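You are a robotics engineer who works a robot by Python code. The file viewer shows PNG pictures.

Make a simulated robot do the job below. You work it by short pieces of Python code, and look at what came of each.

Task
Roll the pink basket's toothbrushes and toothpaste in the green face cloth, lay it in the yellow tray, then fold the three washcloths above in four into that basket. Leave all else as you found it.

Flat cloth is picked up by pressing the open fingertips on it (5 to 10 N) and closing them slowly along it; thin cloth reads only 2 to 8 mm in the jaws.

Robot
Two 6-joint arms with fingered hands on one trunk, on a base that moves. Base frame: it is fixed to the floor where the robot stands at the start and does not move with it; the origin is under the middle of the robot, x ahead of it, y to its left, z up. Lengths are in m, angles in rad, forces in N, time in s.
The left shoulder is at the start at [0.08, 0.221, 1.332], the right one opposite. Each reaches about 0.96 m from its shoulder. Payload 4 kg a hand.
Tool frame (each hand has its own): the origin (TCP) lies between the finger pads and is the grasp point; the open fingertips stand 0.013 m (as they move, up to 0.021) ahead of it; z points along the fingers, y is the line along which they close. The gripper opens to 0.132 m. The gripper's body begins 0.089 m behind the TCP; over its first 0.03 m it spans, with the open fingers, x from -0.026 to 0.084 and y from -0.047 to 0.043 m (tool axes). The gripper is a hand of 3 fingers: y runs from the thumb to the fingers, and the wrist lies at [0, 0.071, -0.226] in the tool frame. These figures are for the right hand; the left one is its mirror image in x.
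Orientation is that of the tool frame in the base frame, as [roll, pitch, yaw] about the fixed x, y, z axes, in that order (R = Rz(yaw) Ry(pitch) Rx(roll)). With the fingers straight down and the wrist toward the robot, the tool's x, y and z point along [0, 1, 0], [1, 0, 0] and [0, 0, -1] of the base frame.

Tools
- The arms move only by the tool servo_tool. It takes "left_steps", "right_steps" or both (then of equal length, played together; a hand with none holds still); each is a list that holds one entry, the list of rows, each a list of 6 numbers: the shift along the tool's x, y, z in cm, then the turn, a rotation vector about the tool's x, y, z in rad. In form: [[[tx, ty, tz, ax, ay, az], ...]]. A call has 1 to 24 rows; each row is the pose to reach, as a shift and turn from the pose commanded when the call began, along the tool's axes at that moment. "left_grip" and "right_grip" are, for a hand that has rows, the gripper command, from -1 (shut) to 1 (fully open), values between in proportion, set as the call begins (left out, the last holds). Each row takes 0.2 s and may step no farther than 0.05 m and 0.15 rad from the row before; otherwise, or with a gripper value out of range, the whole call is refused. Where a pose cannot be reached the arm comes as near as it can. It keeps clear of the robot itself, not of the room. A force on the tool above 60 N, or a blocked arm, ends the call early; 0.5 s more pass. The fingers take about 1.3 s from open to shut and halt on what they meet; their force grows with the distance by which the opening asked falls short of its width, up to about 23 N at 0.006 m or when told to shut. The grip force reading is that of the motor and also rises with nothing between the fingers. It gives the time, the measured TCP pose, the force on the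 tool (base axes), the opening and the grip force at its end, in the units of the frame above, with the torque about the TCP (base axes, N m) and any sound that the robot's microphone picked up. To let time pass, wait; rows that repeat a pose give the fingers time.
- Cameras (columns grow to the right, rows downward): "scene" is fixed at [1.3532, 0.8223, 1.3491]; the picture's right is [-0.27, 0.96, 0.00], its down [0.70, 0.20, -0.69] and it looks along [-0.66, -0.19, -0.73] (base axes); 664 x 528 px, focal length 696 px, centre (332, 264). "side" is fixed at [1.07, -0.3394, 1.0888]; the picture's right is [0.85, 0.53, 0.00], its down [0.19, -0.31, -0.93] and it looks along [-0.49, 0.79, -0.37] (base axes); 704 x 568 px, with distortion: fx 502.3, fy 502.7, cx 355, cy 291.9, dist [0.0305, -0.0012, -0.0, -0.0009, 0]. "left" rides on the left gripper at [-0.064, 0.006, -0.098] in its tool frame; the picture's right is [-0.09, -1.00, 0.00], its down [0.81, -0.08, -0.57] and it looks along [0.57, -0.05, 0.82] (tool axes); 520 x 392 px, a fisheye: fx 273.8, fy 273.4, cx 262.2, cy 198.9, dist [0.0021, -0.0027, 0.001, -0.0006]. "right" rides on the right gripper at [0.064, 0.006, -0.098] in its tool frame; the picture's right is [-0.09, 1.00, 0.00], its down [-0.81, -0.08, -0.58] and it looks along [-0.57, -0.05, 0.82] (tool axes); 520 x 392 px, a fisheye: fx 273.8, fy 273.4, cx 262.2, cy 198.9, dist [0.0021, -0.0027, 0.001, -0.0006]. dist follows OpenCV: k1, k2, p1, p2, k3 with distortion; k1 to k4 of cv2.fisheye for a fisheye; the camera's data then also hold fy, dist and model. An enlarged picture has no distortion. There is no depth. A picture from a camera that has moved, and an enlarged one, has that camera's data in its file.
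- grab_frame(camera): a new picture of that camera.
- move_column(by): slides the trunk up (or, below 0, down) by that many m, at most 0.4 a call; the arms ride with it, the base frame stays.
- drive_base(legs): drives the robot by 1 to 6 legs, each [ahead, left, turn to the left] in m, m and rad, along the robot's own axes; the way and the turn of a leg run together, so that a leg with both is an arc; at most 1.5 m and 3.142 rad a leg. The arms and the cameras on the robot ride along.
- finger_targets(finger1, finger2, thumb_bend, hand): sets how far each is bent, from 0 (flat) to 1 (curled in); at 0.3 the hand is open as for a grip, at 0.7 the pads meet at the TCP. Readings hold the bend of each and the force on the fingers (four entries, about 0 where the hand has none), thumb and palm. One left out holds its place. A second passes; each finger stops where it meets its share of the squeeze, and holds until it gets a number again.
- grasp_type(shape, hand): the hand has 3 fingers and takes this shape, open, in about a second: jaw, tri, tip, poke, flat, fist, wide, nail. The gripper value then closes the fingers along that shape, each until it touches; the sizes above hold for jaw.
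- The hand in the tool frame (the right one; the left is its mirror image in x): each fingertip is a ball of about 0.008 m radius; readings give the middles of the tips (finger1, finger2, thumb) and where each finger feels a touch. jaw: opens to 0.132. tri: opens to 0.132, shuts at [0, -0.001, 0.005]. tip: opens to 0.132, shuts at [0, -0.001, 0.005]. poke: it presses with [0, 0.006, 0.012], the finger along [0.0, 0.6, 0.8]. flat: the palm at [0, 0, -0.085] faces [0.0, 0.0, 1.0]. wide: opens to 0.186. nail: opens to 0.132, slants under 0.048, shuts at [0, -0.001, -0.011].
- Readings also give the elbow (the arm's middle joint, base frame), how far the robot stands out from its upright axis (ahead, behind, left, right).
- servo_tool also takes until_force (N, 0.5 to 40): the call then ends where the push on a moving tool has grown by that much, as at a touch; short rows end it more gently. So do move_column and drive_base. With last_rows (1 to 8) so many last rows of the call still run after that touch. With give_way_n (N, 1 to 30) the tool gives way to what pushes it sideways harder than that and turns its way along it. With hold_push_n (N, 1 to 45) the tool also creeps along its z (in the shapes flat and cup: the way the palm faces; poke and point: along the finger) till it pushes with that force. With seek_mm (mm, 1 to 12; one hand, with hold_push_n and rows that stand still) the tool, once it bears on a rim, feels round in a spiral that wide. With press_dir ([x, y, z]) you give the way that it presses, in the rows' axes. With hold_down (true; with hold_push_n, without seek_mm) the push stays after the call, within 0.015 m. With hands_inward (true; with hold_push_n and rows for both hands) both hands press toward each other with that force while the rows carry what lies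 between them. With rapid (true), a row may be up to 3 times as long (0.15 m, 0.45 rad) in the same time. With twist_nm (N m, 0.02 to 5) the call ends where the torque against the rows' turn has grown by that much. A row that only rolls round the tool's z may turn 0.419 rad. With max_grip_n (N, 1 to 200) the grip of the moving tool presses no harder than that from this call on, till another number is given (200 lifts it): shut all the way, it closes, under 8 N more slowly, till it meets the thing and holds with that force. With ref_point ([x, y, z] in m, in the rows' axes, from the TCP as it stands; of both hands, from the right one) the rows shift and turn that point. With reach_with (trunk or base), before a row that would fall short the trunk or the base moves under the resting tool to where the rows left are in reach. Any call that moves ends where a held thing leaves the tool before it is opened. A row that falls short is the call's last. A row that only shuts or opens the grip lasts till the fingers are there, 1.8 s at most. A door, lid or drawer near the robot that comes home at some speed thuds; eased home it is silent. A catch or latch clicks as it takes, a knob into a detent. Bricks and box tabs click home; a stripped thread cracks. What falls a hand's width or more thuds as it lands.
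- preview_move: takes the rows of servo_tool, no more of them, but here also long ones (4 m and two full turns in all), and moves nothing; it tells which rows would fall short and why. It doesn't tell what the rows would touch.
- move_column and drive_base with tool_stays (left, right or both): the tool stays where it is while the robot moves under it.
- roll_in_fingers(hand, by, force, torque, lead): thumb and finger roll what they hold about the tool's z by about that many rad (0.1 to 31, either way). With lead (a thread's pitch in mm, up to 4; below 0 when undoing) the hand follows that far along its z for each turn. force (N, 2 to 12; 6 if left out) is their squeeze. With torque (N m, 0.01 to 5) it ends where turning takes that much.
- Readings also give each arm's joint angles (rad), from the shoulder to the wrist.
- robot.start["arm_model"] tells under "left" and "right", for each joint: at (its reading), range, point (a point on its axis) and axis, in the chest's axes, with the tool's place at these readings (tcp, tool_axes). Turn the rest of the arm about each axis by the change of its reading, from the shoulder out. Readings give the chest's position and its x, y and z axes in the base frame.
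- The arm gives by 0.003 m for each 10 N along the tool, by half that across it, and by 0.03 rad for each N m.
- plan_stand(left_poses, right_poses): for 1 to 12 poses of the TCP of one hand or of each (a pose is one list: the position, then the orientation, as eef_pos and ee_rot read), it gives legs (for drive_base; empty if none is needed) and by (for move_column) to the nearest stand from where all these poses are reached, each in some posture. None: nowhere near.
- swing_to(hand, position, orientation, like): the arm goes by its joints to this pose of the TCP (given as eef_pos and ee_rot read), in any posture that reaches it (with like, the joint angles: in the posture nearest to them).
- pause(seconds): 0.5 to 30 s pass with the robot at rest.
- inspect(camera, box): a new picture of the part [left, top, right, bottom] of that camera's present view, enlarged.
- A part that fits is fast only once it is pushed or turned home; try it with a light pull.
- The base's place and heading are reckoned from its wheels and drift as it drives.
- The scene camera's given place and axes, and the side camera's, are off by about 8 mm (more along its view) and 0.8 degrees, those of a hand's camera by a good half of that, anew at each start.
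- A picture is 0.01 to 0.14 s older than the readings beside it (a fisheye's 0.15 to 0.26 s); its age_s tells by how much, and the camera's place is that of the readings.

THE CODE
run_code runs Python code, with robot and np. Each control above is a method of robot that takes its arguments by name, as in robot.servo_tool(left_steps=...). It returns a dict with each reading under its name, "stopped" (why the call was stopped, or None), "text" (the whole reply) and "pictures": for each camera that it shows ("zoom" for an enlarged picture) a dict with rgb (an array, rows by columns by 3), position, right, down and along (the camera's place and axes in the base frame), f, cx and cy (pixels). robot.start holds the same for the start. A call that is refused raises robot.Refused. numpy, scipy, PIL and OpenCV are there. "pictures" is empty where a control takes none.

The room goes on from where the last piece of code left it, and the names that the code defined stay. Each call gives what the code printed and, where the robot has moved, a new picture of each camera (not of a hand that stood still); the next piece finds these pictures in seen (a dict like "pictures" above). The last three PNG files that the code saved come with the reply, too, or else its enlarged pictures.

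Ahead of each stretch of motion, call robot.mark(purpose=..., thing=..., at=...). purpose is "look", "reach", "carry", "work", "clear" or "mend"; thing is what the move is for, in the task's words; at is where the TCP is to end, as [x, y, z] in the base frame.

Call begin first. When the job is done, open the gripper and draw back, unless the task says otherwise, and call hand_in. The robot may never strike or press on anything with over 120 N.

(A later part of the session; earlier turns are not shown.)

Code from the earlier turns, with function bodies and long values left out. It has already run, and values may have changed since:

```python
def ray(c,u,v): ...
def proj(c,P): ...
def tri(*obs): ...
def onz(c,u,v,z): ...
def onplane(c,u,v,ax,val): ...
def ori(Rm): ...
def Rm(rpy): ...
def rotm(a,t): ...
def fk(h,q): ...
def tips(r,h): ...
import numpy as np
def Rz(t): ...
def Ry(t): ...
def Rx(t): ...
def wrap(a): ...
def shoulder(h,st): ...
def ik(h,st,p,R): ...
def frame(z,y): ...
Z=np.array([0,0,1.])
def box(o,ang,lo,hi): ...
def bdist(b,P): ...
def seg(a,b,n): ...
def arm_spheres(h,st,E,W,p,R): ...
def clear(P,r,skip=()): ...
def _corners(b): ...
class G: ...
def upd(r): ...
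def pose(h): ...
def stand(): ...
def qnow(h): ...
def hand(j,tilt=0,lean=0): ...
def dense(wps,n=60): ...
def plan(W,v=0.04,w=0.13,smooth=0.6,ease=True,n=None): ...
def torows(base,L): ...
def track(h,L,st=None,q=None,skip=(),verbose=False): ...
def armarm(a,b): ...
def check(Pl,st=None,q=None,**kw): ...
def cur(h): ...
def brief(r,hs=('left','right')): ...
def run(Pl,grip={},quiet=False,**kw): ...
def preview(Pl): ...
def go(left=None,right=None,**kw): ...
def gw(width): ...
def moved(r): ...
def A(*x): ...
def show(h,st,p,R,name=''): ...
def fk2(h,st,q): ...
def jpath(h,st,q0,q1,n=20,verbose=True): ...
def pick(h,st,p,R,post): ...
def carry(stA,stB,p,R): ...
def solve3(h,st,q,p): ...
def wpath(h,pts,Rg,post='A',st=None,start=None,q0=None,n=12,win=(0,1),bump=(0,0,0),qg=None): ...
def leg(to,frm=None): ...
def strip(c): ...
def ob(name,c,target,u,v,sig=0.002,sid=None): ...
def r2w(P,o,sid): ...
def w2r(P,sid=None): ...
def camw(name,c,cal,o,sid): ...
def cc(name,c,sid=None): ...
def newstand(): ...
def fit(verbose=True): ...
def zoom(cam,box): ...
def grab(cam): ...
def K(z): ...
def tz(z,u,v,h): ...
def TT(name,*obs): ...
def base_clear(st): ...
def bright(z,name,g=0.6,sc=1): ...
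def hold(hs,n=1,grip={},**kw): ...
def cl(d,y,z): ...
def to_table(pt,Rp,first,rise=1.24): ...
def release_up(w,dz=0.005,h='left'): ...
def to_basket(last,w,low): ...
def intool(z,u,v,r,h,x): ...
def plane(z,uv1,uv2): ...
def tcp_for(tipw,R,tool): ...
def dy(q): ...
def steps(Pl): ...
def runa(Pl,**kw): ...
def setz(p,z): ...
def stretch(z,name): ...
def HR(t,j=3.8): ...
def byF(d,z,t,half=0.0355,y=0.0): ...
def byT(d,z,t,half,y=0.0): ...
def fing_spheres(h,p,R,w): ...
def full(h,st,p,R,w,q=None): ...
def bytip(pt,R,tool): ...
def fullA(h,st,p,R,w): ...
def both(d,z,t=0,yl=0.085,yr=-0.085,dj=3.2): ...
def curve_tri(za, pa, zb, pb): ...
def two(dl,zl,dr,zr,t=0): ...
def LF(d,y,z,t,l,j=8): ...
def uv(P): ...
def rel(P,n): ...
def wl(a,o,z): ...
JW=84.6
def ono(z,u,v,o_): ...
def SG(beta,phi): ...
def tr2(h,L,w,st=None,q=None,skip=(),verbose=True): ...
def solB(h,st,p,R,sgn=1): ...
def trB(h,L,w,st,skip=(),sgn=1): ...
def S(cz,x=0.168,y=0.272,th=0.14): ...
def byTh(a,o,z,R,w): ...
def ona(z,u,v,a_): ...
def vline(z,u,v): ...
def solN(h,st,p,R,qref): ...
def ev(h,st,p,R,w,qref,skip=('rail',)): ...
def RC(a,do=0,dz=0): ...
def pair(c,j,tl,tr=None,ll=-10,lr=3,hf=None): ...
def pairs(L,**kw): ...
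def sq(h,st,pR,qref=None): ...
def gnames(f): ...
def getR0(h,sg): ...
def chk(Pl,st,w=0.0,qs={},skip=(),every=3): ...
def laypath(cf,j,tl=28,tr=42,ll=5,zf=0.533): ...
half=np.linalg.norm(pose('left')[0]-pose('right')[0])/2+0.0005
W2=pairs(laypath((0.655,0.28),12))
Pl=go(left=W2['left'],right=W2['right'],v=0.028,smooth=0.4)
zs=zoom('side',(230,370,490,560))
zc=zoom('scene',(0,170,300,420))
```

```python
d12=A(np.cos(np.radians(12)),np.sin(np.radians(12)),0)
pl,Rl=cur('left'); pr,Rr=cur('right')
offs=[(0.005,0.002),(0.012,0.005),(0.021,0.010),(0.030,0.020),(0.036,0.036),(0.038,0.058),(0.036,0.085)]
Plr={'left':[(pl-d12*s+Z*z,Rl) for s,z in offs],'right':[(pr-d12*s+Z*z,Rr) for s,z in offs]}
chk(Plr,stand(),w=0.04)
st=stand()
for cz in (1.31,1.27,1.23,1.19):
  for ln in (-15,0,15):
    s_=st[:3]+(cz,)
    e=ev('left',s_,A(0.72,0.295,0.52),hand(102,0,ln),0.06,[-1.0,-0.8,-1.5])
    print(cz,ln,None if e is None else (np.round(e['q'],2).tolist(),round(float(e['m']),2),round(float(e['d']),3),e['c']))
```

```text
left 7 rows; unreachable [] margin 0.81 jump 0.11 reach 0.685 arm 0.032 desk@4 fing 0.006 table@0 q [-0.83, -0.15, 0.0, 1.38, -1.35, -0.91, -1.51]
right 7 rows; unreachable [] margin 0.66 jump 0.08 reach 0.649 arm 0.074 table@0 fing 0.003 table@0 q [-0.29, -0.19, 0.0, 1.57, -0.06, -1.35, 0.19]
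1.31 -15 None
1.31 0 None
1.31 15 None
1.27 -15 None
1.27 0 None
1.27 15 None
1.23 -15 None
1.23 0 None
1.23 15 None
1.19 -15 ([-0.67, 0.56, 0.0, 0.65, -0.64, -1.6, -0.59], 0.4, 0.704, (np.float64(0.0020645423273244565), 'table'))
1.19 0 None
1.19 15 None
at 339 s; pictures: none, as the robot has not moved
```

```python
def allq(h,st,p,R,w=0.0,skip=('rail',)):
    out=[]
    for q,m,E,Wr in ik(h,st,p,R):
        if q[3]<0: continue
        P_,r_=arm_spheres(h,st,E,Wr,p,R); c_=clear(P_,r_,skip=skip)
        sh_=shoulder(h,st); sh_=sh_[0] if isinstance(sh_,tuple) else sh_
        out.append('q%s m%.2f d%.3f c%.3f %s'%(np.round(q[[0,1,3,4,5,6]],2).tolist(),m,np.linalg.norm(Wr-sh_),c_[0],c_[1]))
    return out
for j_ in (102,-78):
  for cz in (1.23,1.19,1.15,1.11):
    print(j_,cz,allq('left',st[:3]+(cz,),A(0.72,0.295,0.52),hand(j_,0,0),skip=('table',)))
bc=uv(A(0.977,0.865,0.705)); print(bc)
for s_ in [(0.166,0.278,0.1,1.11),(0.166,0.278,-0.1,1.11),(0.157,0.234,-0.31,1.11),(0.157,0.234,-0.31,1.0)]:
    print(s_,base_clear(s_))
    for nm,j_,t_,P0,P1 in [('thumb wall',JW,35,wl(bc[0],0.115,0.84),wl(bc[0],0.20,0.745)),('thumb room',JW+180,-35,wl(bc[0],0.115,0.84),wl(bc[0],0.20,0.745)),('thumb right',JW-90,35,wl(bc[0]+0.05,0.16,0.84),wl(bc[0]-0.05,0.16,0.745)),('thumb left',JW+90,-35,wl(bc[0]+0.05,0.16,0.84),wl(bc[0]-0.05,0.16,0.745))]:
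        print('  ',nm,allq('left',s_,P0,hand(j_,t_,0)),'|',allq('left',s_,P1,hand(j_,t_,0)))
```

```text
102 1.23 []
102 1.19 []
102 1.15 ['q[-0.6, 0.69, 0.58, -0.52, -1.74, -0.83] m0.27 d0.709 c0.135 desk', 'q[-0.6, 0.69, 0.58, 2.62, 1.74, 2.32] m0.24 d0.709 c0.135 desk']
102 1.11 ['q[-0.6, 0.61, 0.83, -0.54, -1.9, -0.92] m0.11 d0.687 c0.091 desk', 'q[-0.6, 0.61, 0.83, 2.6, 1.9, 2.22] m0.11 d0.687 c0.091 desk']
-78 1.23 ['q[-0.38, 0.46, 0.72, 0.76, -0.96, 1.68] m0.69 d0.697 c0.114 desk', 'q[-0.38, 0.46, 0.72, -2.38, 0.96, -1.46] m0.48 d0.697 c0.114 desk']
-78 1.19 ['q[-0.38, 0.38, 0.97, 0.69, -1.09, 1.81] m0.92 d0.670 c0.059 desk', 'q[-0.38, 0.38, 0.97, -2.45, 1.09, -1.33] m0.42 d0.670 c0.059 desk']
-78 1.15 ['q[-0.38, 0.35, 1.14, 0.66, -1.2, 1.91] m0.81 d0.644 c0.022 desk', 'q[-0.38, 0.35, 1.14, -2.49, 1.2, -1.23] m0.38 d0.644 c0.022 desk']
-78 1.11 ['q[-0.38, 0.33, 1.28, 0.63, -1.3, 1.99] m0.71 d0.620 c0.007 desk', 'q[-0.38, 0.33, 1.28, -2.51, 1.3, -1.15] m0.35 d0.620 c0.007 desk']
[0.1602 0.1325 0.705 ]
(0.166, 0.278, 0.1, 1.11) (0.014, 0.039)
   thumb wall [] | []
   thumb room [] | []
   thumb right ['q[0.41, 1.18, 0.45, 1.07, -0.68, 2.01] m0.41 d0.716 c0.069 wall', 'q[0.41, 1.18, 0.45, -2.07, 0.68, -1.13] m0.41 d0.716 c0.069 wall'] | ['q[0.5, 0.74, 1.02, 1.0, -0.83, 2.11] m0.89 d0.663 c0.044 basket', 'q[0.5, 0.74, 1.02, -2.14, 0.83, -1.03] m0.72 d0.663 c0.044 basket']
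   thumb left [] | []
(0.166, 0.278, -0.1, 1.11) (0.014, 0.026)
   thumb wall [] | []
   thumb room [] | []
   thumb right ['q[0.66, 0.99, 0.83, 0.93, -0.83, 2.2] m0.80 d0.687 c0.069 wall', 'q[0.66, 0.99, 0.83, -2.21, 0.83, -0.94] m0.65 d0.687 c0.069 wall'] | ['q[0.77, 0.66, 1.18, 1.0, -0.92, 2.15] m0.86 d0.638 c0.044 basket', 'q[0.77, 0.66, 1.18, -2.15, 0.92, -1.0] m0.72 d0.638 c0.044 basket']
   thumb left [] | ['q[0.65, 1.05, 0.67, -0.05, -1.79, -0.65] m0.21 d0.702 c0.044 basket']
(0.157, 0.234, -0.31, 1.11) (0.012, 0.032)
   thumb wall [] | ['q[0.59, 1.04, 0.46, -1.32, -1.19, -1.6] m0.43 d0.715 c0.045 basket', 'q[0.59, 1.04, 0.46, 1.82, 1.19, 1.54] m0.43 d0.715 c0.045 basket']
   thumb room [] | []
   thumb right ['q[0.99, 1.06, 0.69, 1.06, -0.88, 2.05] m0.66 d0.700 c0.069 wall', 'q[0.99, 1.06, 0.69, -2.08, 0.88, -1.09] m0.66 d0.700 c0.069 wall'] | ['q[1.1, 0.73, 1.05, 1.1, -0.99, 2.01] m0.77 d0.659 c0.044 basket', 'q[1.1, 0.73, 1.05, -2.04, 0.99, -1.13] m0.77 d0.659 c0.044 basket']
   thumb left [] | ['q[0.97, 1.14, 0.49, -0.06, -1.69, -0.76] m0.31 d0.714 c0.044 basket']
(0.157, 0.234, -0.31, 1.0) (0.012, 0.032)
   thumb wall ['q[0.71, 1.34, 0.43, -1.19, -1.17, -1.92] m0.40 d0.716 c0.136 wall', 'q[0.71, 1.34, 0.43, 1.95, 1.17, 1.22] m0.40 d0.716 c0.136 wall'] | ['q[0.59, 1.02, 0.81, -1.21, -1.29, -1.93] m0.72 d0.689 c0.045 basket', 'q[0.59, 1.02, 0.81, 1.93, 1.29, 1.21] m0.72 d0.689 c0.045 basket']
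   thumb room [] | []
   thumb right ['q[0.99, 1.16, 0.81, 0.92, -1.0, 2.28] m0.73 d0.689 c0.069 wall', 'q[0.99, 1.16, 0.81, -2.22, 1.0, -0.87] m0.64 d0.689 c0.069 wall'] | ['q[1.1, 0.81, 1.22, 0.97, -1.12, 2.27] m0.73 d0.631 c0.044 basket', 'q[1.1, 0.81, 1.22, -2.17, 1.12, -0.87] m0.70 d0.631 c0.044 basket']
   thumb left [] | ['q[0.97, 1.2, 0.68, -0.06, -1.95, -0.78] m0.06 d0.701 c0.044 basket']
at 339 s; pictures: none, as the robot has not moved
```

```python
robot.mark(purpose='clear',thing='red washcloth',at=[float(x) for x in Plr['left'][-1][0]])
run(Plr,grip={'left':gw(0.04),'right':gw(0.04)},max_grip_n=200)
zs=zoom('side',(260,370,480,550)); bright(zs,'b_side.png',0.7,1)
zc=zoom('scene',(0,190,250,380)); bright(zc,'b_scene.png',0.7,1.3)
```

```text
left miss [-0.0018  0.0011 -0.0003] 0.007
  right miss [-0.     -0.0014  0.0002] 0.007
t 340.7 stopped: None chest [0.1637, 0.2781, 1.3105]
  left [0.5996, 0.3604, 0.6177] F [-0.7, -0.6, -0.7] w 0.0399 g 0.0 q [-0.833, -0.141, 0.0, 1.374, -1.339, -0.909, -1.525]
  right [0.6382, 0.1844, 0.6182] F [0.6, -0.1, 0.3] w 0.0409 g 0.0 q [-0.271, -0.19, 0.0, 1.569, -0.054, -1.356, 0.178]
  | left joints allow a turn about the tool's z of: [0.698, -1.396]
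  | right joints allow a turn about the tool's z of: [2.618, -3.142]
  | stops so far: 1
at 341 s; pictures: scene, right, left, side, b_side.png, b_scene.png
```

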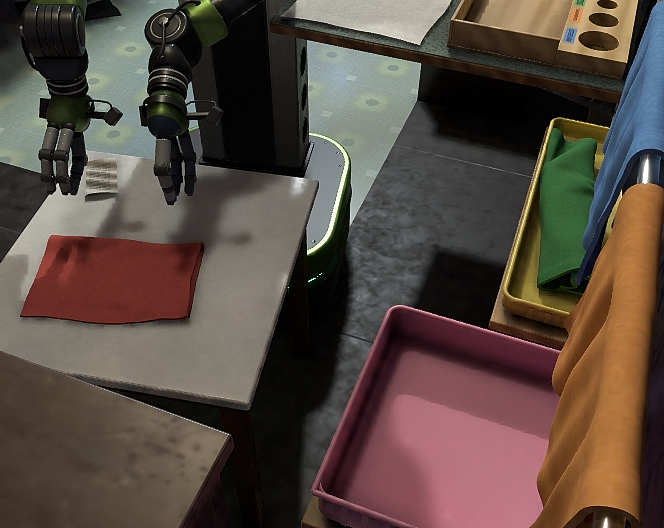

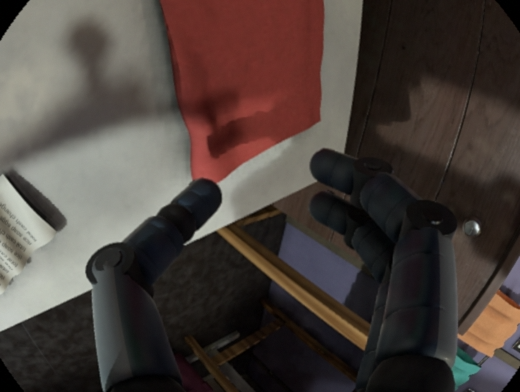

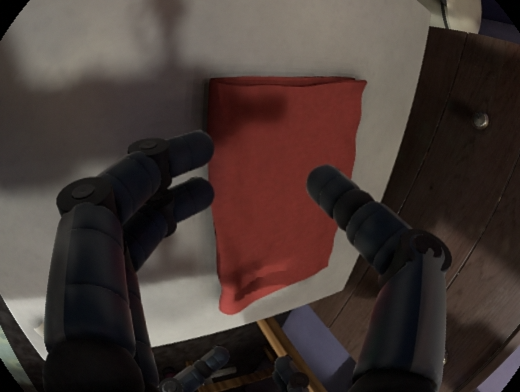

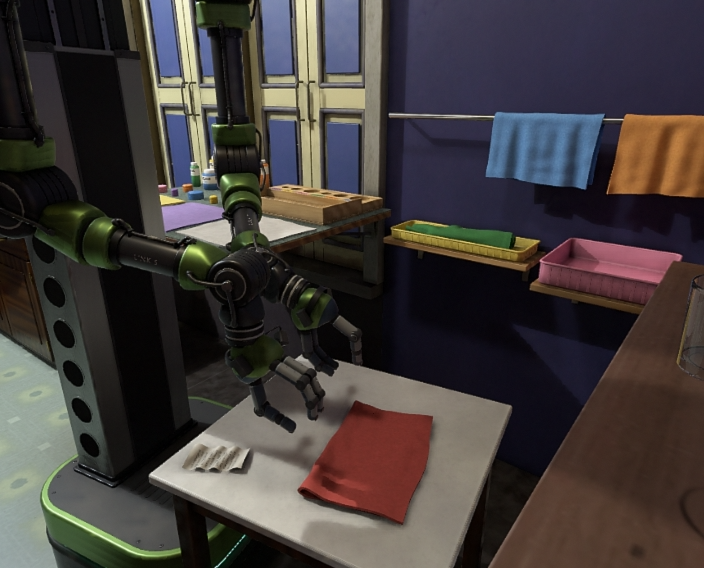

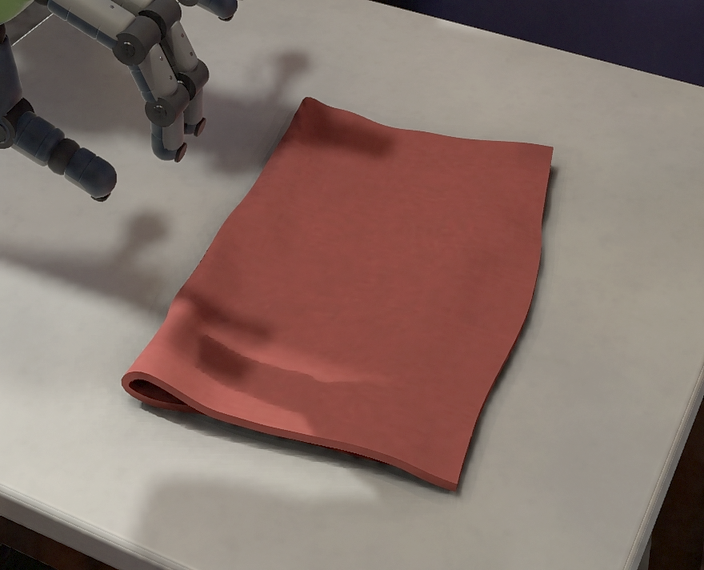

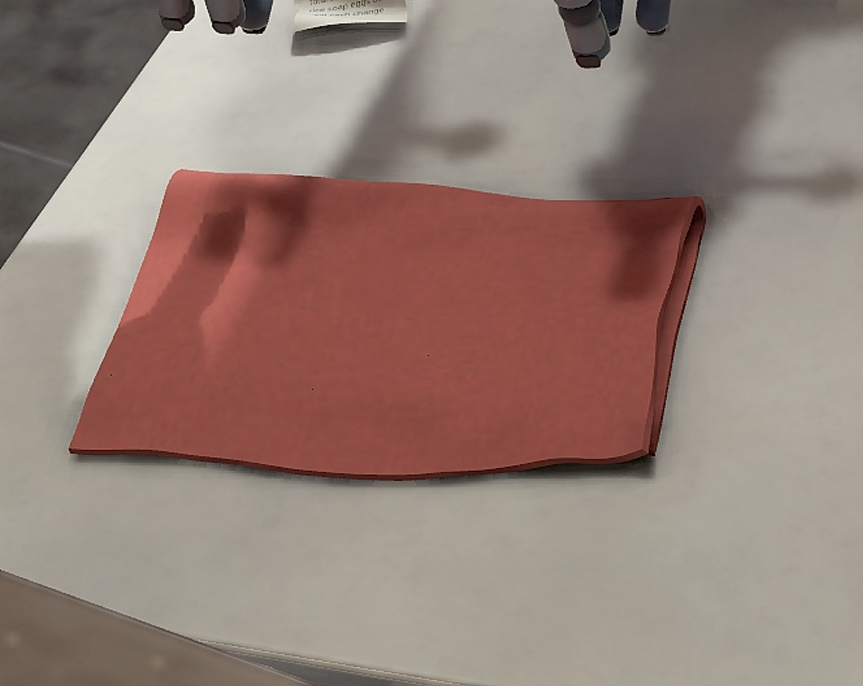

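```python
zl=zoom('left',(170,50,400,330)); bright(zl,'b_left.png',0.55,1.5)
print(zl['rgb'].shape)
C_={}
C_['NR']=TT('NR',(zs,128,383),(zc,176/1.3,176/1.3))
C_['NL']=TT('NL',(zs,307,100),(zc,700/1.3,201/1.3))
C_['FL']=TT('FL',(zs,553,148),(zc,650/1.3,452/1.3))
C_['FR']=TT('FR',(zs,458,486),(zc,70/1.3,450/1.3))
print(C_)
```

```text
(520, 520, 3)
NR [0.6676 0.1361 0.518 ] 0.0007
NL [0.611  0.3895 0.5159] 0.0004
FL [0.7605 0.4289 0.513 ] 0.0006
FR [0.8265 0.1752 0.5064] 0.0007
{'NR': array([0.6676, 0.1361, 0.518 ]), 'NL': array([0.611 , 0.3895, 0.5159]), 'FL': array([0.7605, 0.4289, 0.513 ]), 'FR': array([0.8265, 0.1752, 0.5064])}
at 341 s; pictures: b_left.png
```

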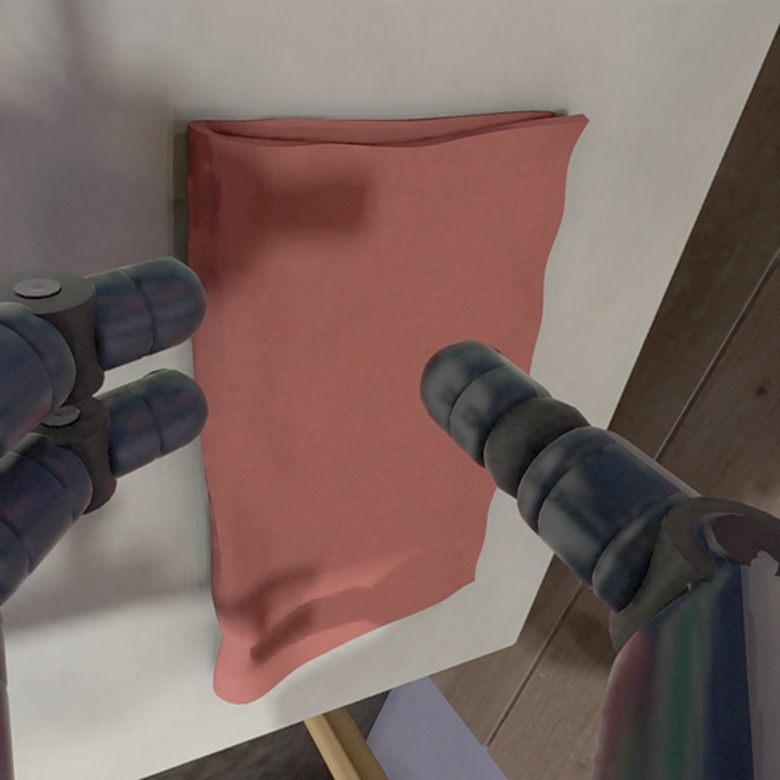

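```python
for nm,(u,v) in dict(NL=(192,124),FL=(588,118),FR=(474,581),NR=(222,698)).items():
    h_=C_[nm][2]
    print(nm,np.round(tz(zl,u/1.5,v/1.5,h_),4),np.round(onz(zl,u/1.5,v/1.5,h_),4),C_[nm],np.round(w2r(C_[nm]),4))
cen=np.mean(list(C_.values()),axis=0); print(cen,w2r(cen))
e_=(C_['NL']+C_['FL']-C_['NR']-C_['FR'])/2; print(np.degrees(np.arctan2(e_[1],e_[0])),np.linalg.norm(e_))
for a_,b_ in (('NL','NR'),('FL','FR'),('FL','NL'),('FR','NR')):
    e2=C_[a_]-C_[b_]; print(a_,b_,np.degrees(np.arctan2(e2[1],e2[0])))
```

```text
NL [0.6032 0.3947 0.5159] [0.6041 0.3966 0.5159] [0.611  0.3895 0.5159] [0.6144 0.3844 0.5159]
FL [0.7654 0.4344 0.513 ] [0.7659 0.4338 0.513 ] [0.7605 0.4289 0.513 ] [0.7638 0.4241 0.513 ]
FR [0.8344 0.1739 0.5064] [0.8291 0.1762 0.5064] [0.8265 0.1752 0.5064] [0.8303 0.1706 0.5064]
NR [0.6642 0.1365 0.518 ] [0.6597 0.1441 0.518 ] [0.6676 0.1361 0.518 ] [0.6715 0.1311 0.518 ]
[0.7164 0.2824 0.5133] [0.72   0.2775 0.5133]
103.58632822175461 0.26084261925954005
NL NR 102.58865671564061
FL FR 104.5747723484218
FL NL 14.744750645237314
FR NR 13.832182119950424
at 341 s; pictures: none, as the robot has not moved
```

```python
st=stand()
J2=-76.4; Rp=hand(J2,0,0); ph=A(0.717,0.285,0.69)
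sg_=solN('left',st,ph,Rp,[-2.4,1.0,-1.4]); print(sg_[0])
pl,Rl=cur('left'); pr,Rr=cur('right')
try:
    Lw=wpath('left',[A(0.655,0.335,0.675),ph],Rp,n=18,qg=sg_[0])
except Exception as e:
    print('ERR',e); Lw=wpath('left',[A(0.655,0.335,0.675),ph],Rp,n=18,qg=sg_[0][4:])
Rpk=hand(180+8,-50,0); ppk=A(0.60,0.0,0.90)
Pr=plan({'right':[(pr,Rr),(A(0.625,0.10,0.72),hand(190,-45,2)),(ppk,Rpk)]},n=len(Lw))
Pl={'left':Lw,'right':Pr['right']}
print(steps(Pl)); chk(Pl,st,w=0.06); check(Pl); preview(Pl)
tr2('left',Lw,0.06)
```

```text
[-0.406   0.3459  0.      1.1731 -2.5065  1.1886 -1.17  ]
[np.float64(0.020563515892948078), 0.15958167796406325]
left 18 rows; unreachable [] margin 0.36 jump 0.12 reach 0.639 arm 0.041 desk@1 fing 0.092 table@0 q [-0.41, 0.35, 0.0, 1.17, -2.51, 1.19, -1.17]
right 18 rows; unreachable [] margin 0.01 jump 0.05 reach 0.554 arm 0.165 table@0 fing 0.087 table@0 q [0.48, -0.32, 0.0, 2.47, 0.09, -2.0, -0.48]
left 18 rows {'ok': np.True_, 'clear': (0.041, 'desk', 1), 'margin': 0.356, 'jump': 0.14, 'q': array([-0.406 ,  0.3459,  0.    ,  1.1731, -2.5065,  1.1886, -1.17  ])}
right 18 rows {'ok': np.True_, 'clear': (0.165, 'table', 0), 'margin': 0.006, 'jump': 0.07, 'q': array([ 0.4808, -0.3188,  0.    ,  2.472 ,  0.0941, -2.0007, -0.4751])}
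 arm-arm 0.043
preview: every row is in reach
left fingertips at the last pose, as now bent (base frame): [[0.721, 0.316, 0.684], [0.698, 0.31, 0.684], [0.724, 0.256, 0.684]]
right fingertips at the last pose, as now bent (base frame): [[0.621, 0.014, 0.918], [0.624, -0.01, 0.918], [0.585, -0.003, 0.874]]
0 [-0.161  0.672  0.626] [-0.8  -0.18  0.    1.42 -1.41 -0.79 -1.5 ] jump 0.12 m 0.97 arm 0.042 desk fing 0.092 table
1 [-0.155  0.674  0.635] [-0.76 -0.21  0.    1.45 -1.48 -0.67 -1.48] jump 0.12 m 0.94 arm 0.041 desk fing 0.100 table
2 [-0.149  0.675  0.642] [-0.71 -0.24  0.    1.48 -1.54 -0.56 -1.46] jump 0.12 m 0.92 arm 0.042 desk fing 0.107 table
3 [-0.143  0.677  0.65 ] [-0.66 -0.25  0.    1.51 -1.6  -0.44 -1.44] jump 0.12 m 0.90 arm 0.044 desk fing 0.114 table
4 [-0.137  0.679  0.656] [-0.62 -0.26  0.    1.52 -1.67 -0.33 -1.42] jump 0.12 m 0.89 arm 0.047 desk fing 0.120 table
5 [-0.13   0.682  0.662] [-0.57 -0.26  0.    1.54 -1.73 -0.21 -1.4 ] jump 0.12 m 0.89 arm 0.050 desk fing 0.126 table
6 [-0.124  0.684  0.667] [-0.52 -0.25  0.    1.55 -1.8  -0.09 -1.38] jump 0.12 m 0.90 arm 0.055 desk fing 0.131 table
7 [-0.118  0.687  0.672] [-0.48 -0.24  0.    1.56 -1.86  0.02 -1.36] jump 0.12 m 0.91 arm 0.060 desk fing 0.135 table
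8 [-0.111  0.69   0.675] [-0.44 -0.22  0.    1.56 -1.93  0.14 -1.34] jump 0.12 m 0.93 arm 0.067 desk fing 0.138 table
9 [-0.104  0.694  0.678] [-0.4  -0.19  0.    1.56 -1.99  0.26 -1.32] jump 0.12 m 0.87 arm 0.073 desk fing 0.142 table
10 [-0.097  0.697  0.68 ] [-0.38 -0.16  0.    1.55 -2.06  0.37 -1.31] jump 0.12 m 0.81 arm 0.081 desk fing 0.145 table
11 [-0.09   0.702  0.682] [-0.36 -0.12  0.    1.54 -2.12  0.49 -1.29] jump 0.12 m 0.74 arm 0.089 desk fing 0.149 table
12 [-0.083  0.706  0.684] [-0.35 -0.07  0.    1.53 -2.18  0.61 -1.27] jump 0.12 m 0.68 arm 0.094 desk fing 0.152 table
13 [-0.075  0.711  0.686] [-0.34 -0.01  0.    1.5  -2.25  0.72 -1.25] jump 0.12 m 0.61 arm 0.095 desk fing 0.156 table
14 [-0.068  0.717  0.688] [-0.35  0.05  0.    1.46 -2.31  0.84 -1.23] jump 0.12 m 0.55 arm 0.098 desk fing 0.161 table
15 [-0.06   0.722  0.689] [-0.36  0.13  0.    1.41 -2.38  0.96 -1.21] jump 0.12 m 0.48 arm 0.104 desk fing 0.165 table
16 [-0.052  0.728  0.69 ] [-0.38  0.22  0.    1.32 -2.44  1.07 -1.19] jump 0.12 m 0.42 arm 0.117 desk fing 0.170 table
17 [-0.044  0.734  0.69 ] [-0.41  0.35  0.    1.17 -2.51  1.19 -1.17] jump 0.14 m 0.36 arm 0.146 desk fing 0.175 table
at 341 s; pictures: scene, side
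```

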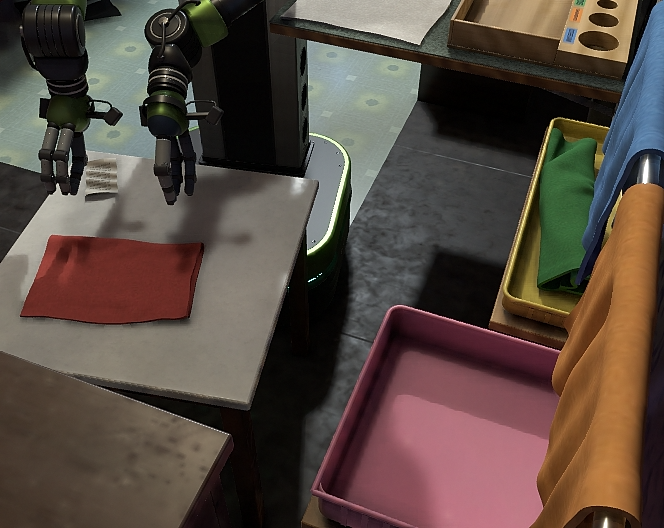

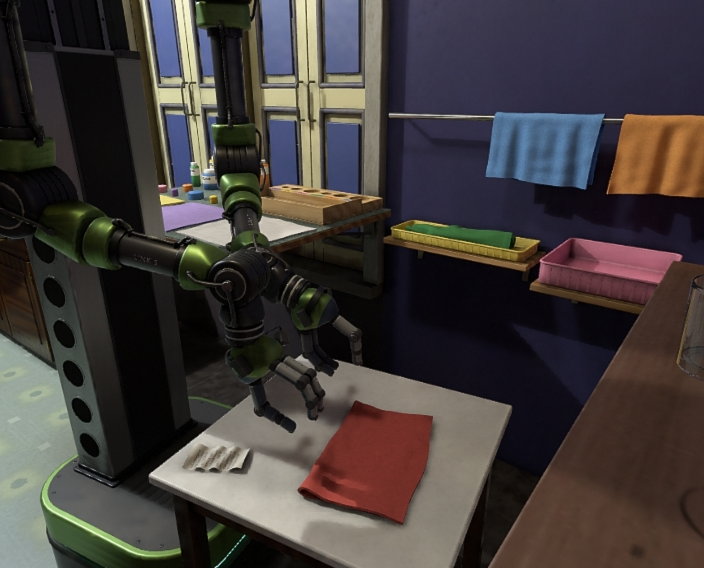

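```python
Lw=wpath('left',[A(0.655,0.335,0.675),ph],Rp,n=21,qg=sg_[0])
Rpk=hand(180+8,-60,0); ppk=A(0.63,0.0,0.87)
Pr=plan({'right':[(pr,Rr),(A(0.632,0.10,0.72),hand(190,-50,2)),(ppk,Rpk)]},n=len(Lw))
Pl={'left':Lw,'right':Pr['right']}
print(steps(Pl)); chk(Pl,st,w=0.06)
assert steps(Pl)[1]<0.148
robot.mark(purpose='reach',thing='red washcloth',at=[0.717,0.285,0.52])
run(Pl,grip={'left':gw(0.062),'right':gw(0.045)})
if not G.r['stopped']:
    moved(robot.move_column(by=1.22-stand()[3]))
zl=grab('left'); bright(zl,'b_left.png',0.55,2)
zs=zoom('side',(260,300,480,550)); bright(zs,'b_side.png',0.7,1)
zc=zoom('scene',(0,120,250,380)); bright(zc,'b_scene.png',0.7,1.3)
```

```text
[np.float64(0.016005558953916973), 0.13873237654584045]
left 21 rows; unreachable [] margin 0.36 jump 0.10 reach 0.639 arm 0.041 desk@1 fing 0.091 table@0 q [-0.41, 0.35, 0.0, 1.17, -2.51, 1.19, -1.17]
right 21 rows; unreachable [] margin 0.22 jump 0.04 reach 0.555 arm 0.163 table@0 fing 0.085 table@0 q [0.5, -0.39, 0.0, 2.35, 0.18, -1.66, -0.5]
  left miss [-0.0308  0.0284 -0.0043] 0.564
  right miss [ 0.002   0.043  -0.0687] 0.08
t 344.5 stopped: None chest [0.1641, 0.2778, 1.3105]
  left [0.6862, 0.3134, 0.6857] F [0.7, 0.3, 0.7] w 0.0619 g 0.1 q [-0.351, -0.03, 0.0, 1.508, -2.232, 0.686, -1.25]
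  right [0.632, 0.043, 0.8013] F [0.2, 0.1, -0.6] w 0.0446 g 0.1 q [0.293, -0.417, 0.0, 2.203, 0.077, -1.524, -0.339]
  | right hand out of reach, approached as far as the arm can: row 16 (row 16: the arm would meet the robot's body; short by 0.016 m and 0.017 rad)
  | left joints allow a turn about the tool's z of: [2.094, -0.349]
  | right joints allow a turn about the tool's z of: [0.0, -2.269]
  | stops so far: 1
t 346.2 stopped: None chest [0.1638, 0.2779, 1.2198]
  left [0.6854, 0.3126, 0.5946] F [-0.5, 0.1, 0.1] w 0.0619 g 0.0 q [-0.349, -0.031, 0.0, 1.513, -2.234, 0.688, -1.246]
  right [0.6316, 0.0436, 0.7124] F [0.8, 0.5, 0.7] w 0.0446 g 0.0 q [0.293, -0.417, 0.0, 2.208, 0.075, -1.529, -0.339]
  | stops so far: 1
[0.1625, 0.2774, 0.099]
at 346 s; pictures: scene, right, left, side, b_left.png, b_side.png, b_scene.png
```

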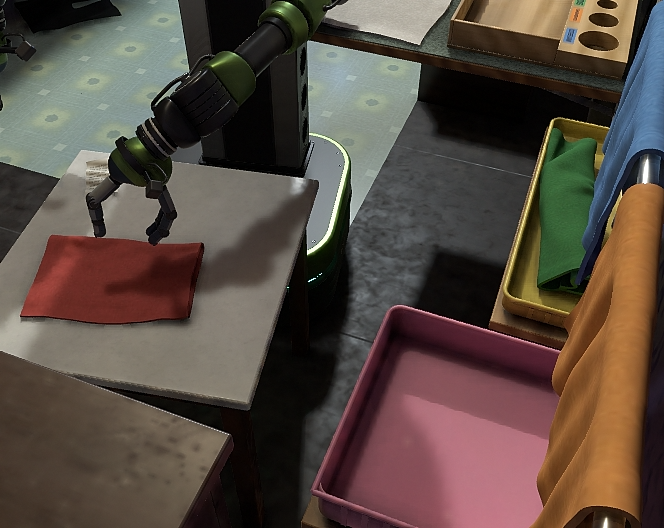

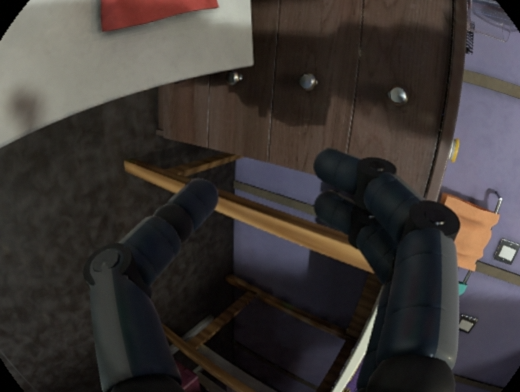

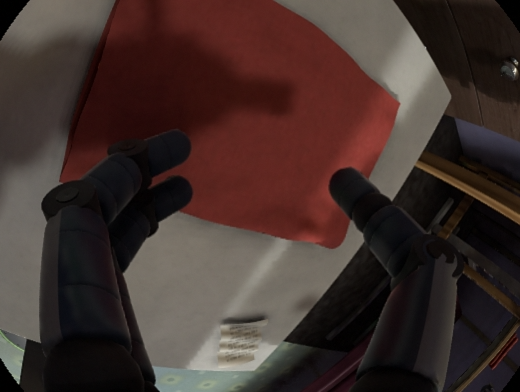

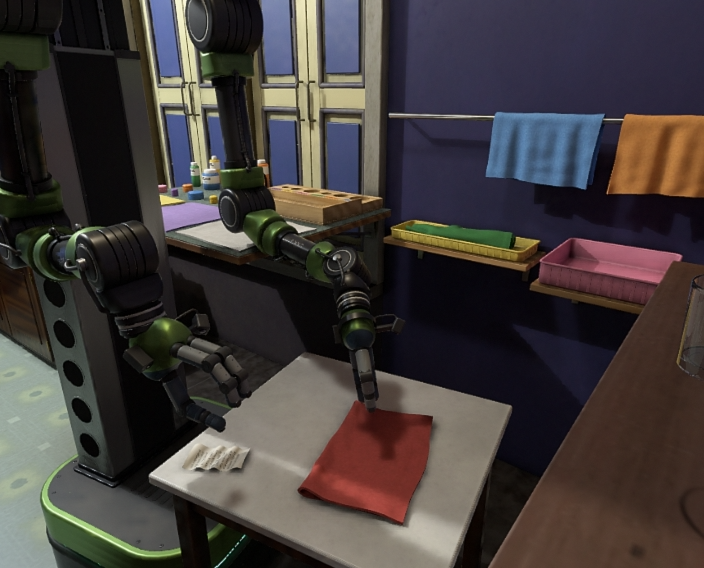

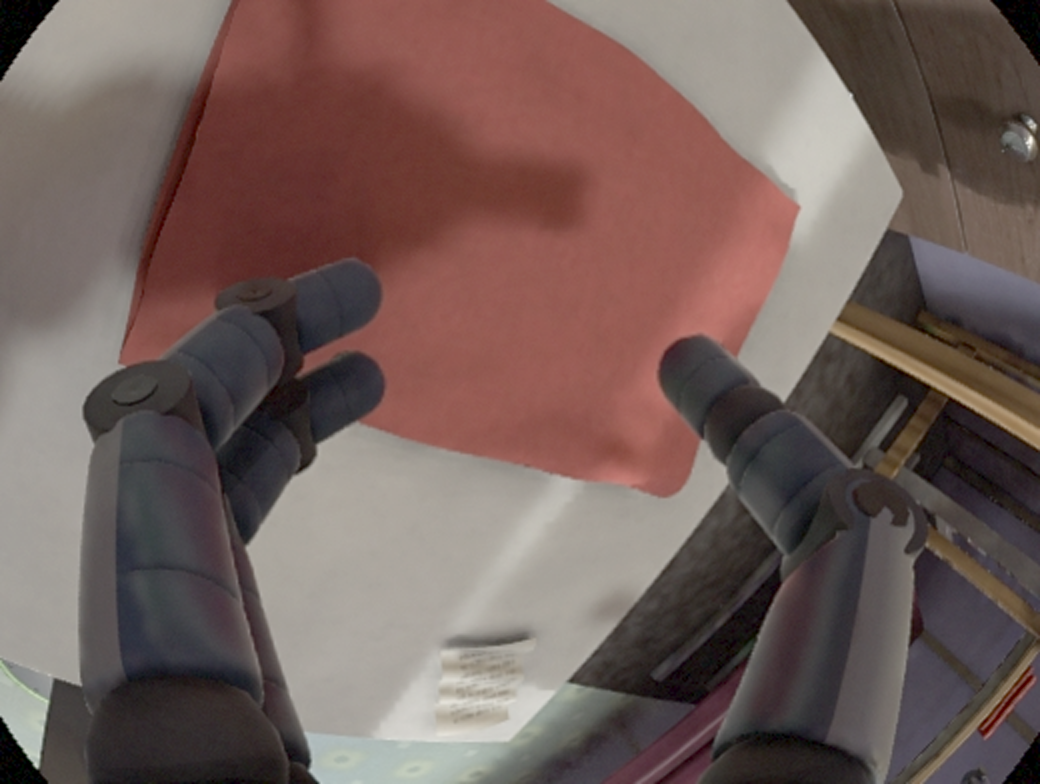

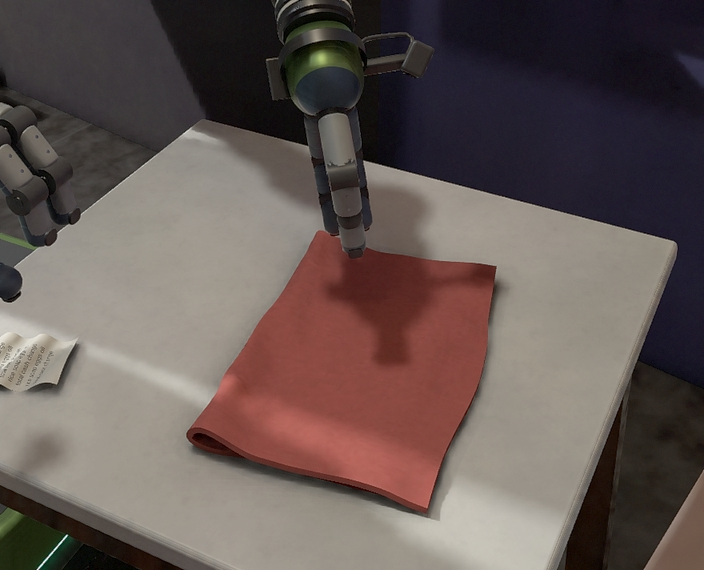

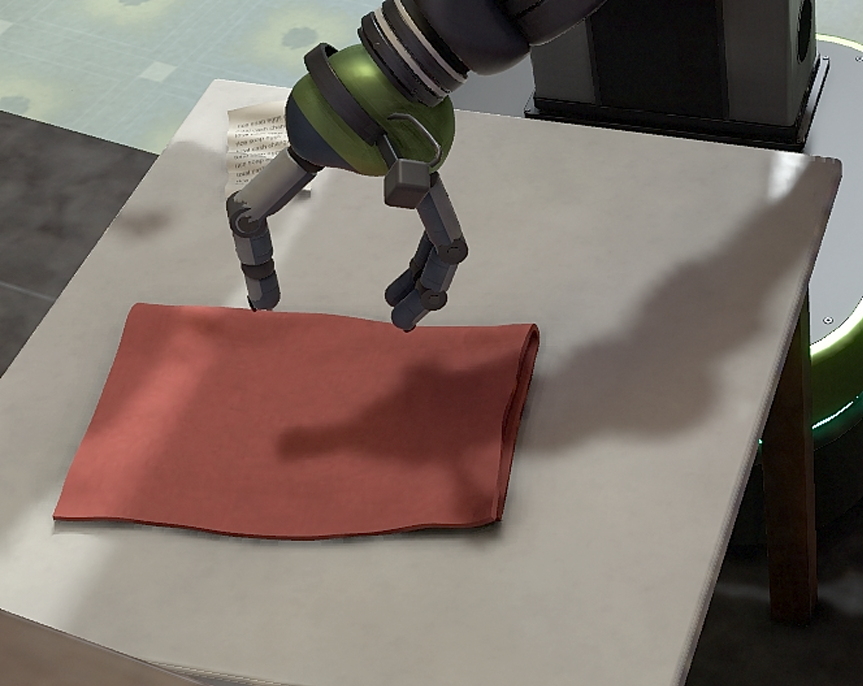

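```python
tp=tips(G.r,'left'); print(np.round(tp,4))
print('thumb proj',proj(K(zs),tp[2]),proj(K(zc),tp[2])*1.3)
print('f1 proj',proj(K(zs),tp[0]),proj(K(zc),tp[0])*1.3,'f2',proj(K(zc),tp[1])*1.3)
TT('thumb',(zs,352,243),(zc,263/1.3,292/1.3))
for nm,(u,v) in dict(NL=(120,362),FR=(800,207),NR=(674,492)).items():
    h_=C_[nm][2]
    print(nm,np.round(tz(zl,u/2,v/2,h_),4),np.round(onz(zl,u/2,v/2,h_),4),C_[nm])
```

```text
[[0.6762 0.3482 0.5768]
 [0.6578 0.3344 0.5747]
 [0.7083 0.2811 0.6057]]
thumb proj [354.8219 239.5987] [275.2285 294.6431]
f1 proj [362.248  217.1312] [414.3546 315.1087] f2 [407.4025 292.5071]
thumb [0.7097 0.2744 0.6073] 0.0001
NL [0.6039 0.3934 0.5159] [0.6095 0.394  0.5159] [0.611  0.3895 0.5159]
FR [0.8242 0.1814 0.5064] [0.8231 0.1813 0.5064] [0.8265 0.1752 0.5064]
NR [0.6652 0.139  0.518 ] [0.6653 0.1434 0.518 ] [0.6676 0.1361 0.518 ]
at 346 s; pictures: none, as the robot has not moved
```

```python
G.cmd={}
st=stand()
pp=A(0.715,0.290,0.527)
sg_=solN('left',st,pp+Z*0.015,Rp,qnow('left')[4:]); print(sg_[0])
Lw=wpath('left',[A(0.707,0.296,0.57),pp+Z*0.015],Rp,n=6,qg=sg_[0],win=(0,0.9))
Lw+=[(pp+Z*0.005,Rp),(pp,Rp)]
Pl={'left':Lw}
print(steps(Pl)); chk(Pl,st,w=0.062,skip=('table',)); check(Pl,skip=('table',))
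tr2('left',Lw,0.062)
r_=robot.preview_move(left_steps=[[list(map(float,x)) for x in torows(cur('left'),Lw)]] if False else None) if False else None
preview(Pl)
```

```text
[-0.3973  0.3855  0.      0.9407 -2.446   1.0419 -1.31  ]
[np.float64(0.011917865324726724), 0.11471863266228612]
left 8 rows; unreachable [] margin 0.42 jump 0.07 reach 0.684 arm 0.006 desk@0 fing 0.248 legNL@0 q [-0.4, 0.41, 0.0, 0.86, -2.42, 1.0, -1.36]
left 8 rows {'ok': np.True_, 'clear': (0.006, 'desk', 0), 'margin': 0.416, 'jump': 0.15, 'q': array([-0.3973,  0.4091,  0.    ,  0.8568, -2.4218,  0.9961, -1.356 ])}
 arm-arm 0.199
0 [-0.07   0.715  0.588] [-0.35  0.02  0.    1.45 -2.27  0.75 -1.26] jump 0.06 m 0.59 arm 0.006 desk fing 0.059 table
1 [-0.062  0.72   0.581] [-0.36  0.08  0.    1.39 -2.31  0.82 -1.27] jump 0.07 m 0.55 arm 0.009 desk fing 0.054 table
2 [-0.056  0.724  0.573] [-0.37  0.14  0.    1.31 -2.35  0.88 -1.28] jump 0.08 m 0.51 arm 0.015 desk fing 0.048 table
3 [-0.052  0.726  0.564] [-0.38  0.21  0.    1.22 -2.39  0.95 -1.29] jump 0.09 m 0.47 arm 0.028 desk fing 0.042 table
4 [-0.049  0.728  0.553] [-0.39  0.3   0.    1.09 -2.43  1.02 -1.31] jump 0.13 m 0.43 arm 0.051 desk fing 0.036 table
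5 [-0.046  0.73   0.542] [-0.4   0.39  0.    0.94 -2.45  1.04 -1.31] jump 0.15 m 0.42 arm 0.079 desk fing 0.027 table
6 [-0.046  0.73   0.532] [-0.4   0.4   0.    0.89 -2.43  1.01 -1.34] jump 0.05 m 0.43 arm 0.084 desk fing 0.017 table
7 [-0.046  0.73   0.527] [-0.4   0.41  0.    0.86 -2.42  1.   -1.36] jump 0.03 m 0.44 arm 0.087 desk fing 0.012 table
preview: every row is in reach
left fingertips at the last pose, as now bent (base frame): [[0.718, 0.332, 0.522], [0.694, 0.326, 0.522], [0.725, 0.252, 0.522]]
at 346 s; pictures: scene, side
```

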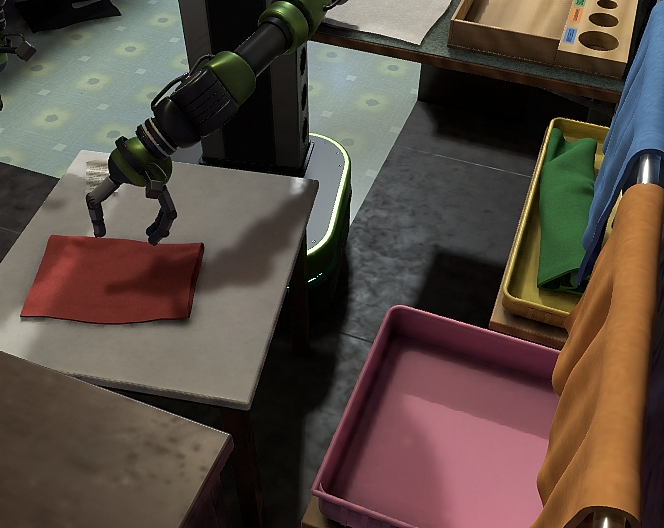

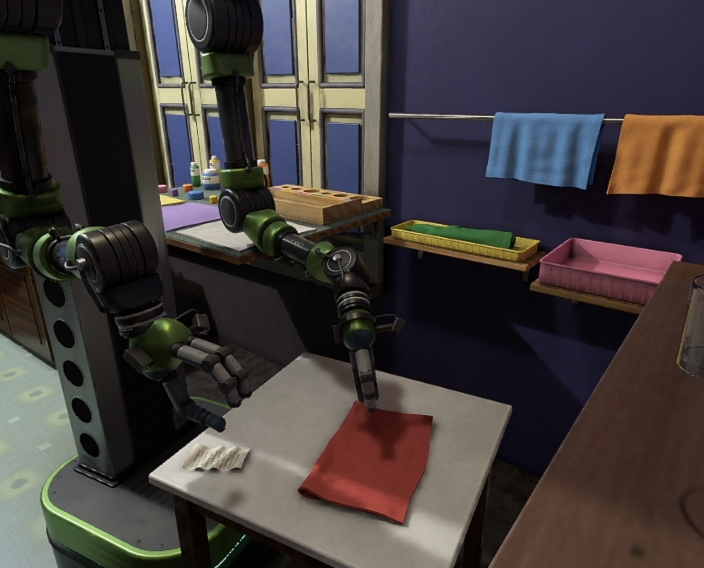

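```python
robot.mark(purpose='reach',thing='red washcloth',at=[0.715,0.29,0.52])
run(Pl)
hold('left',4,hold_push_n=7)
print(G.r['left_fingertips'])
G.cmd={}
hold('left',10,grip={'left':-1},hold_push_n=7,max_grip_n=7.5)
print(G.r['left_fingertips'])
zl=grab('left'); bright(zl,'b_left.png',0.55,2)
zs=zoom('side',(280,370,460,540)); bright(zs,'b_side.png',0.6,1)
zc=zoom('scene',(0,190,250,380)); bright(zc,'b_scene.png',0.6,1.3)
```

```text
left miss [0.0009 0.0007 0.0002] 0.005
t 348.4 stopped: None chest [0.1649, 0.2772, 1.2195]
  left [0.7159, 0.2907, 0.5272] F [0.1, -0.6, -0.8] w 0.0619 g 0.1 q [-0.401, 0.412, 0.0, 0.86, -2.426, 1.004, -1.353]
  | left joints allow a turn about the tool's z of: [0.698, -0.698]
  | stops so far: 1
  left miss [-0.0005 -0.0009 -0.0077] 0.003
t 349.6 stopped: None chest [0.1643, 0.2772, 1.2182]
  left [0.7145, 0.2891, 0.5193] F [-1.2, 0.1, 5.0] w 0.0621 g 0.0 q [-0.401, 0.431, 0.0, 0.803, -2.41, 0.974, -1.382]
  | left joints allow a turn about the tool's z of: [0.524, -0.698]
  | stops so far: 1
[[-0.0116, 0.0388, 0.0053], [0.0115, 0.0385, 0.0041], [0.0003, -0.0395, 0.0049]]
  left miss [ 0.002   0.0009 -0.0001] 0.004
t 352.2 stopped: None chest [0.1639, 0.2773, 1.2182]
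  left [0.7165, 0.29, 0.5192] F [-0.3, -0.3, 9.2] w 0.0185 g 0.2 q [-0.401, 0.433, 0.0, 0.801, -2.41, 0.972, -1.384]
  | left joints allow a turn about the tool's z of: [0.524, -0.698]
  | stops so far: 1
[[-0.012, 0.0198, 0.0067], [0.0119, 0.0185, 0.0048], [0.0004, -0.0177, 0.0043]]
at 353 s; pictures: scene, left, side, b_left.png, b_side.png, b_scene.png
```

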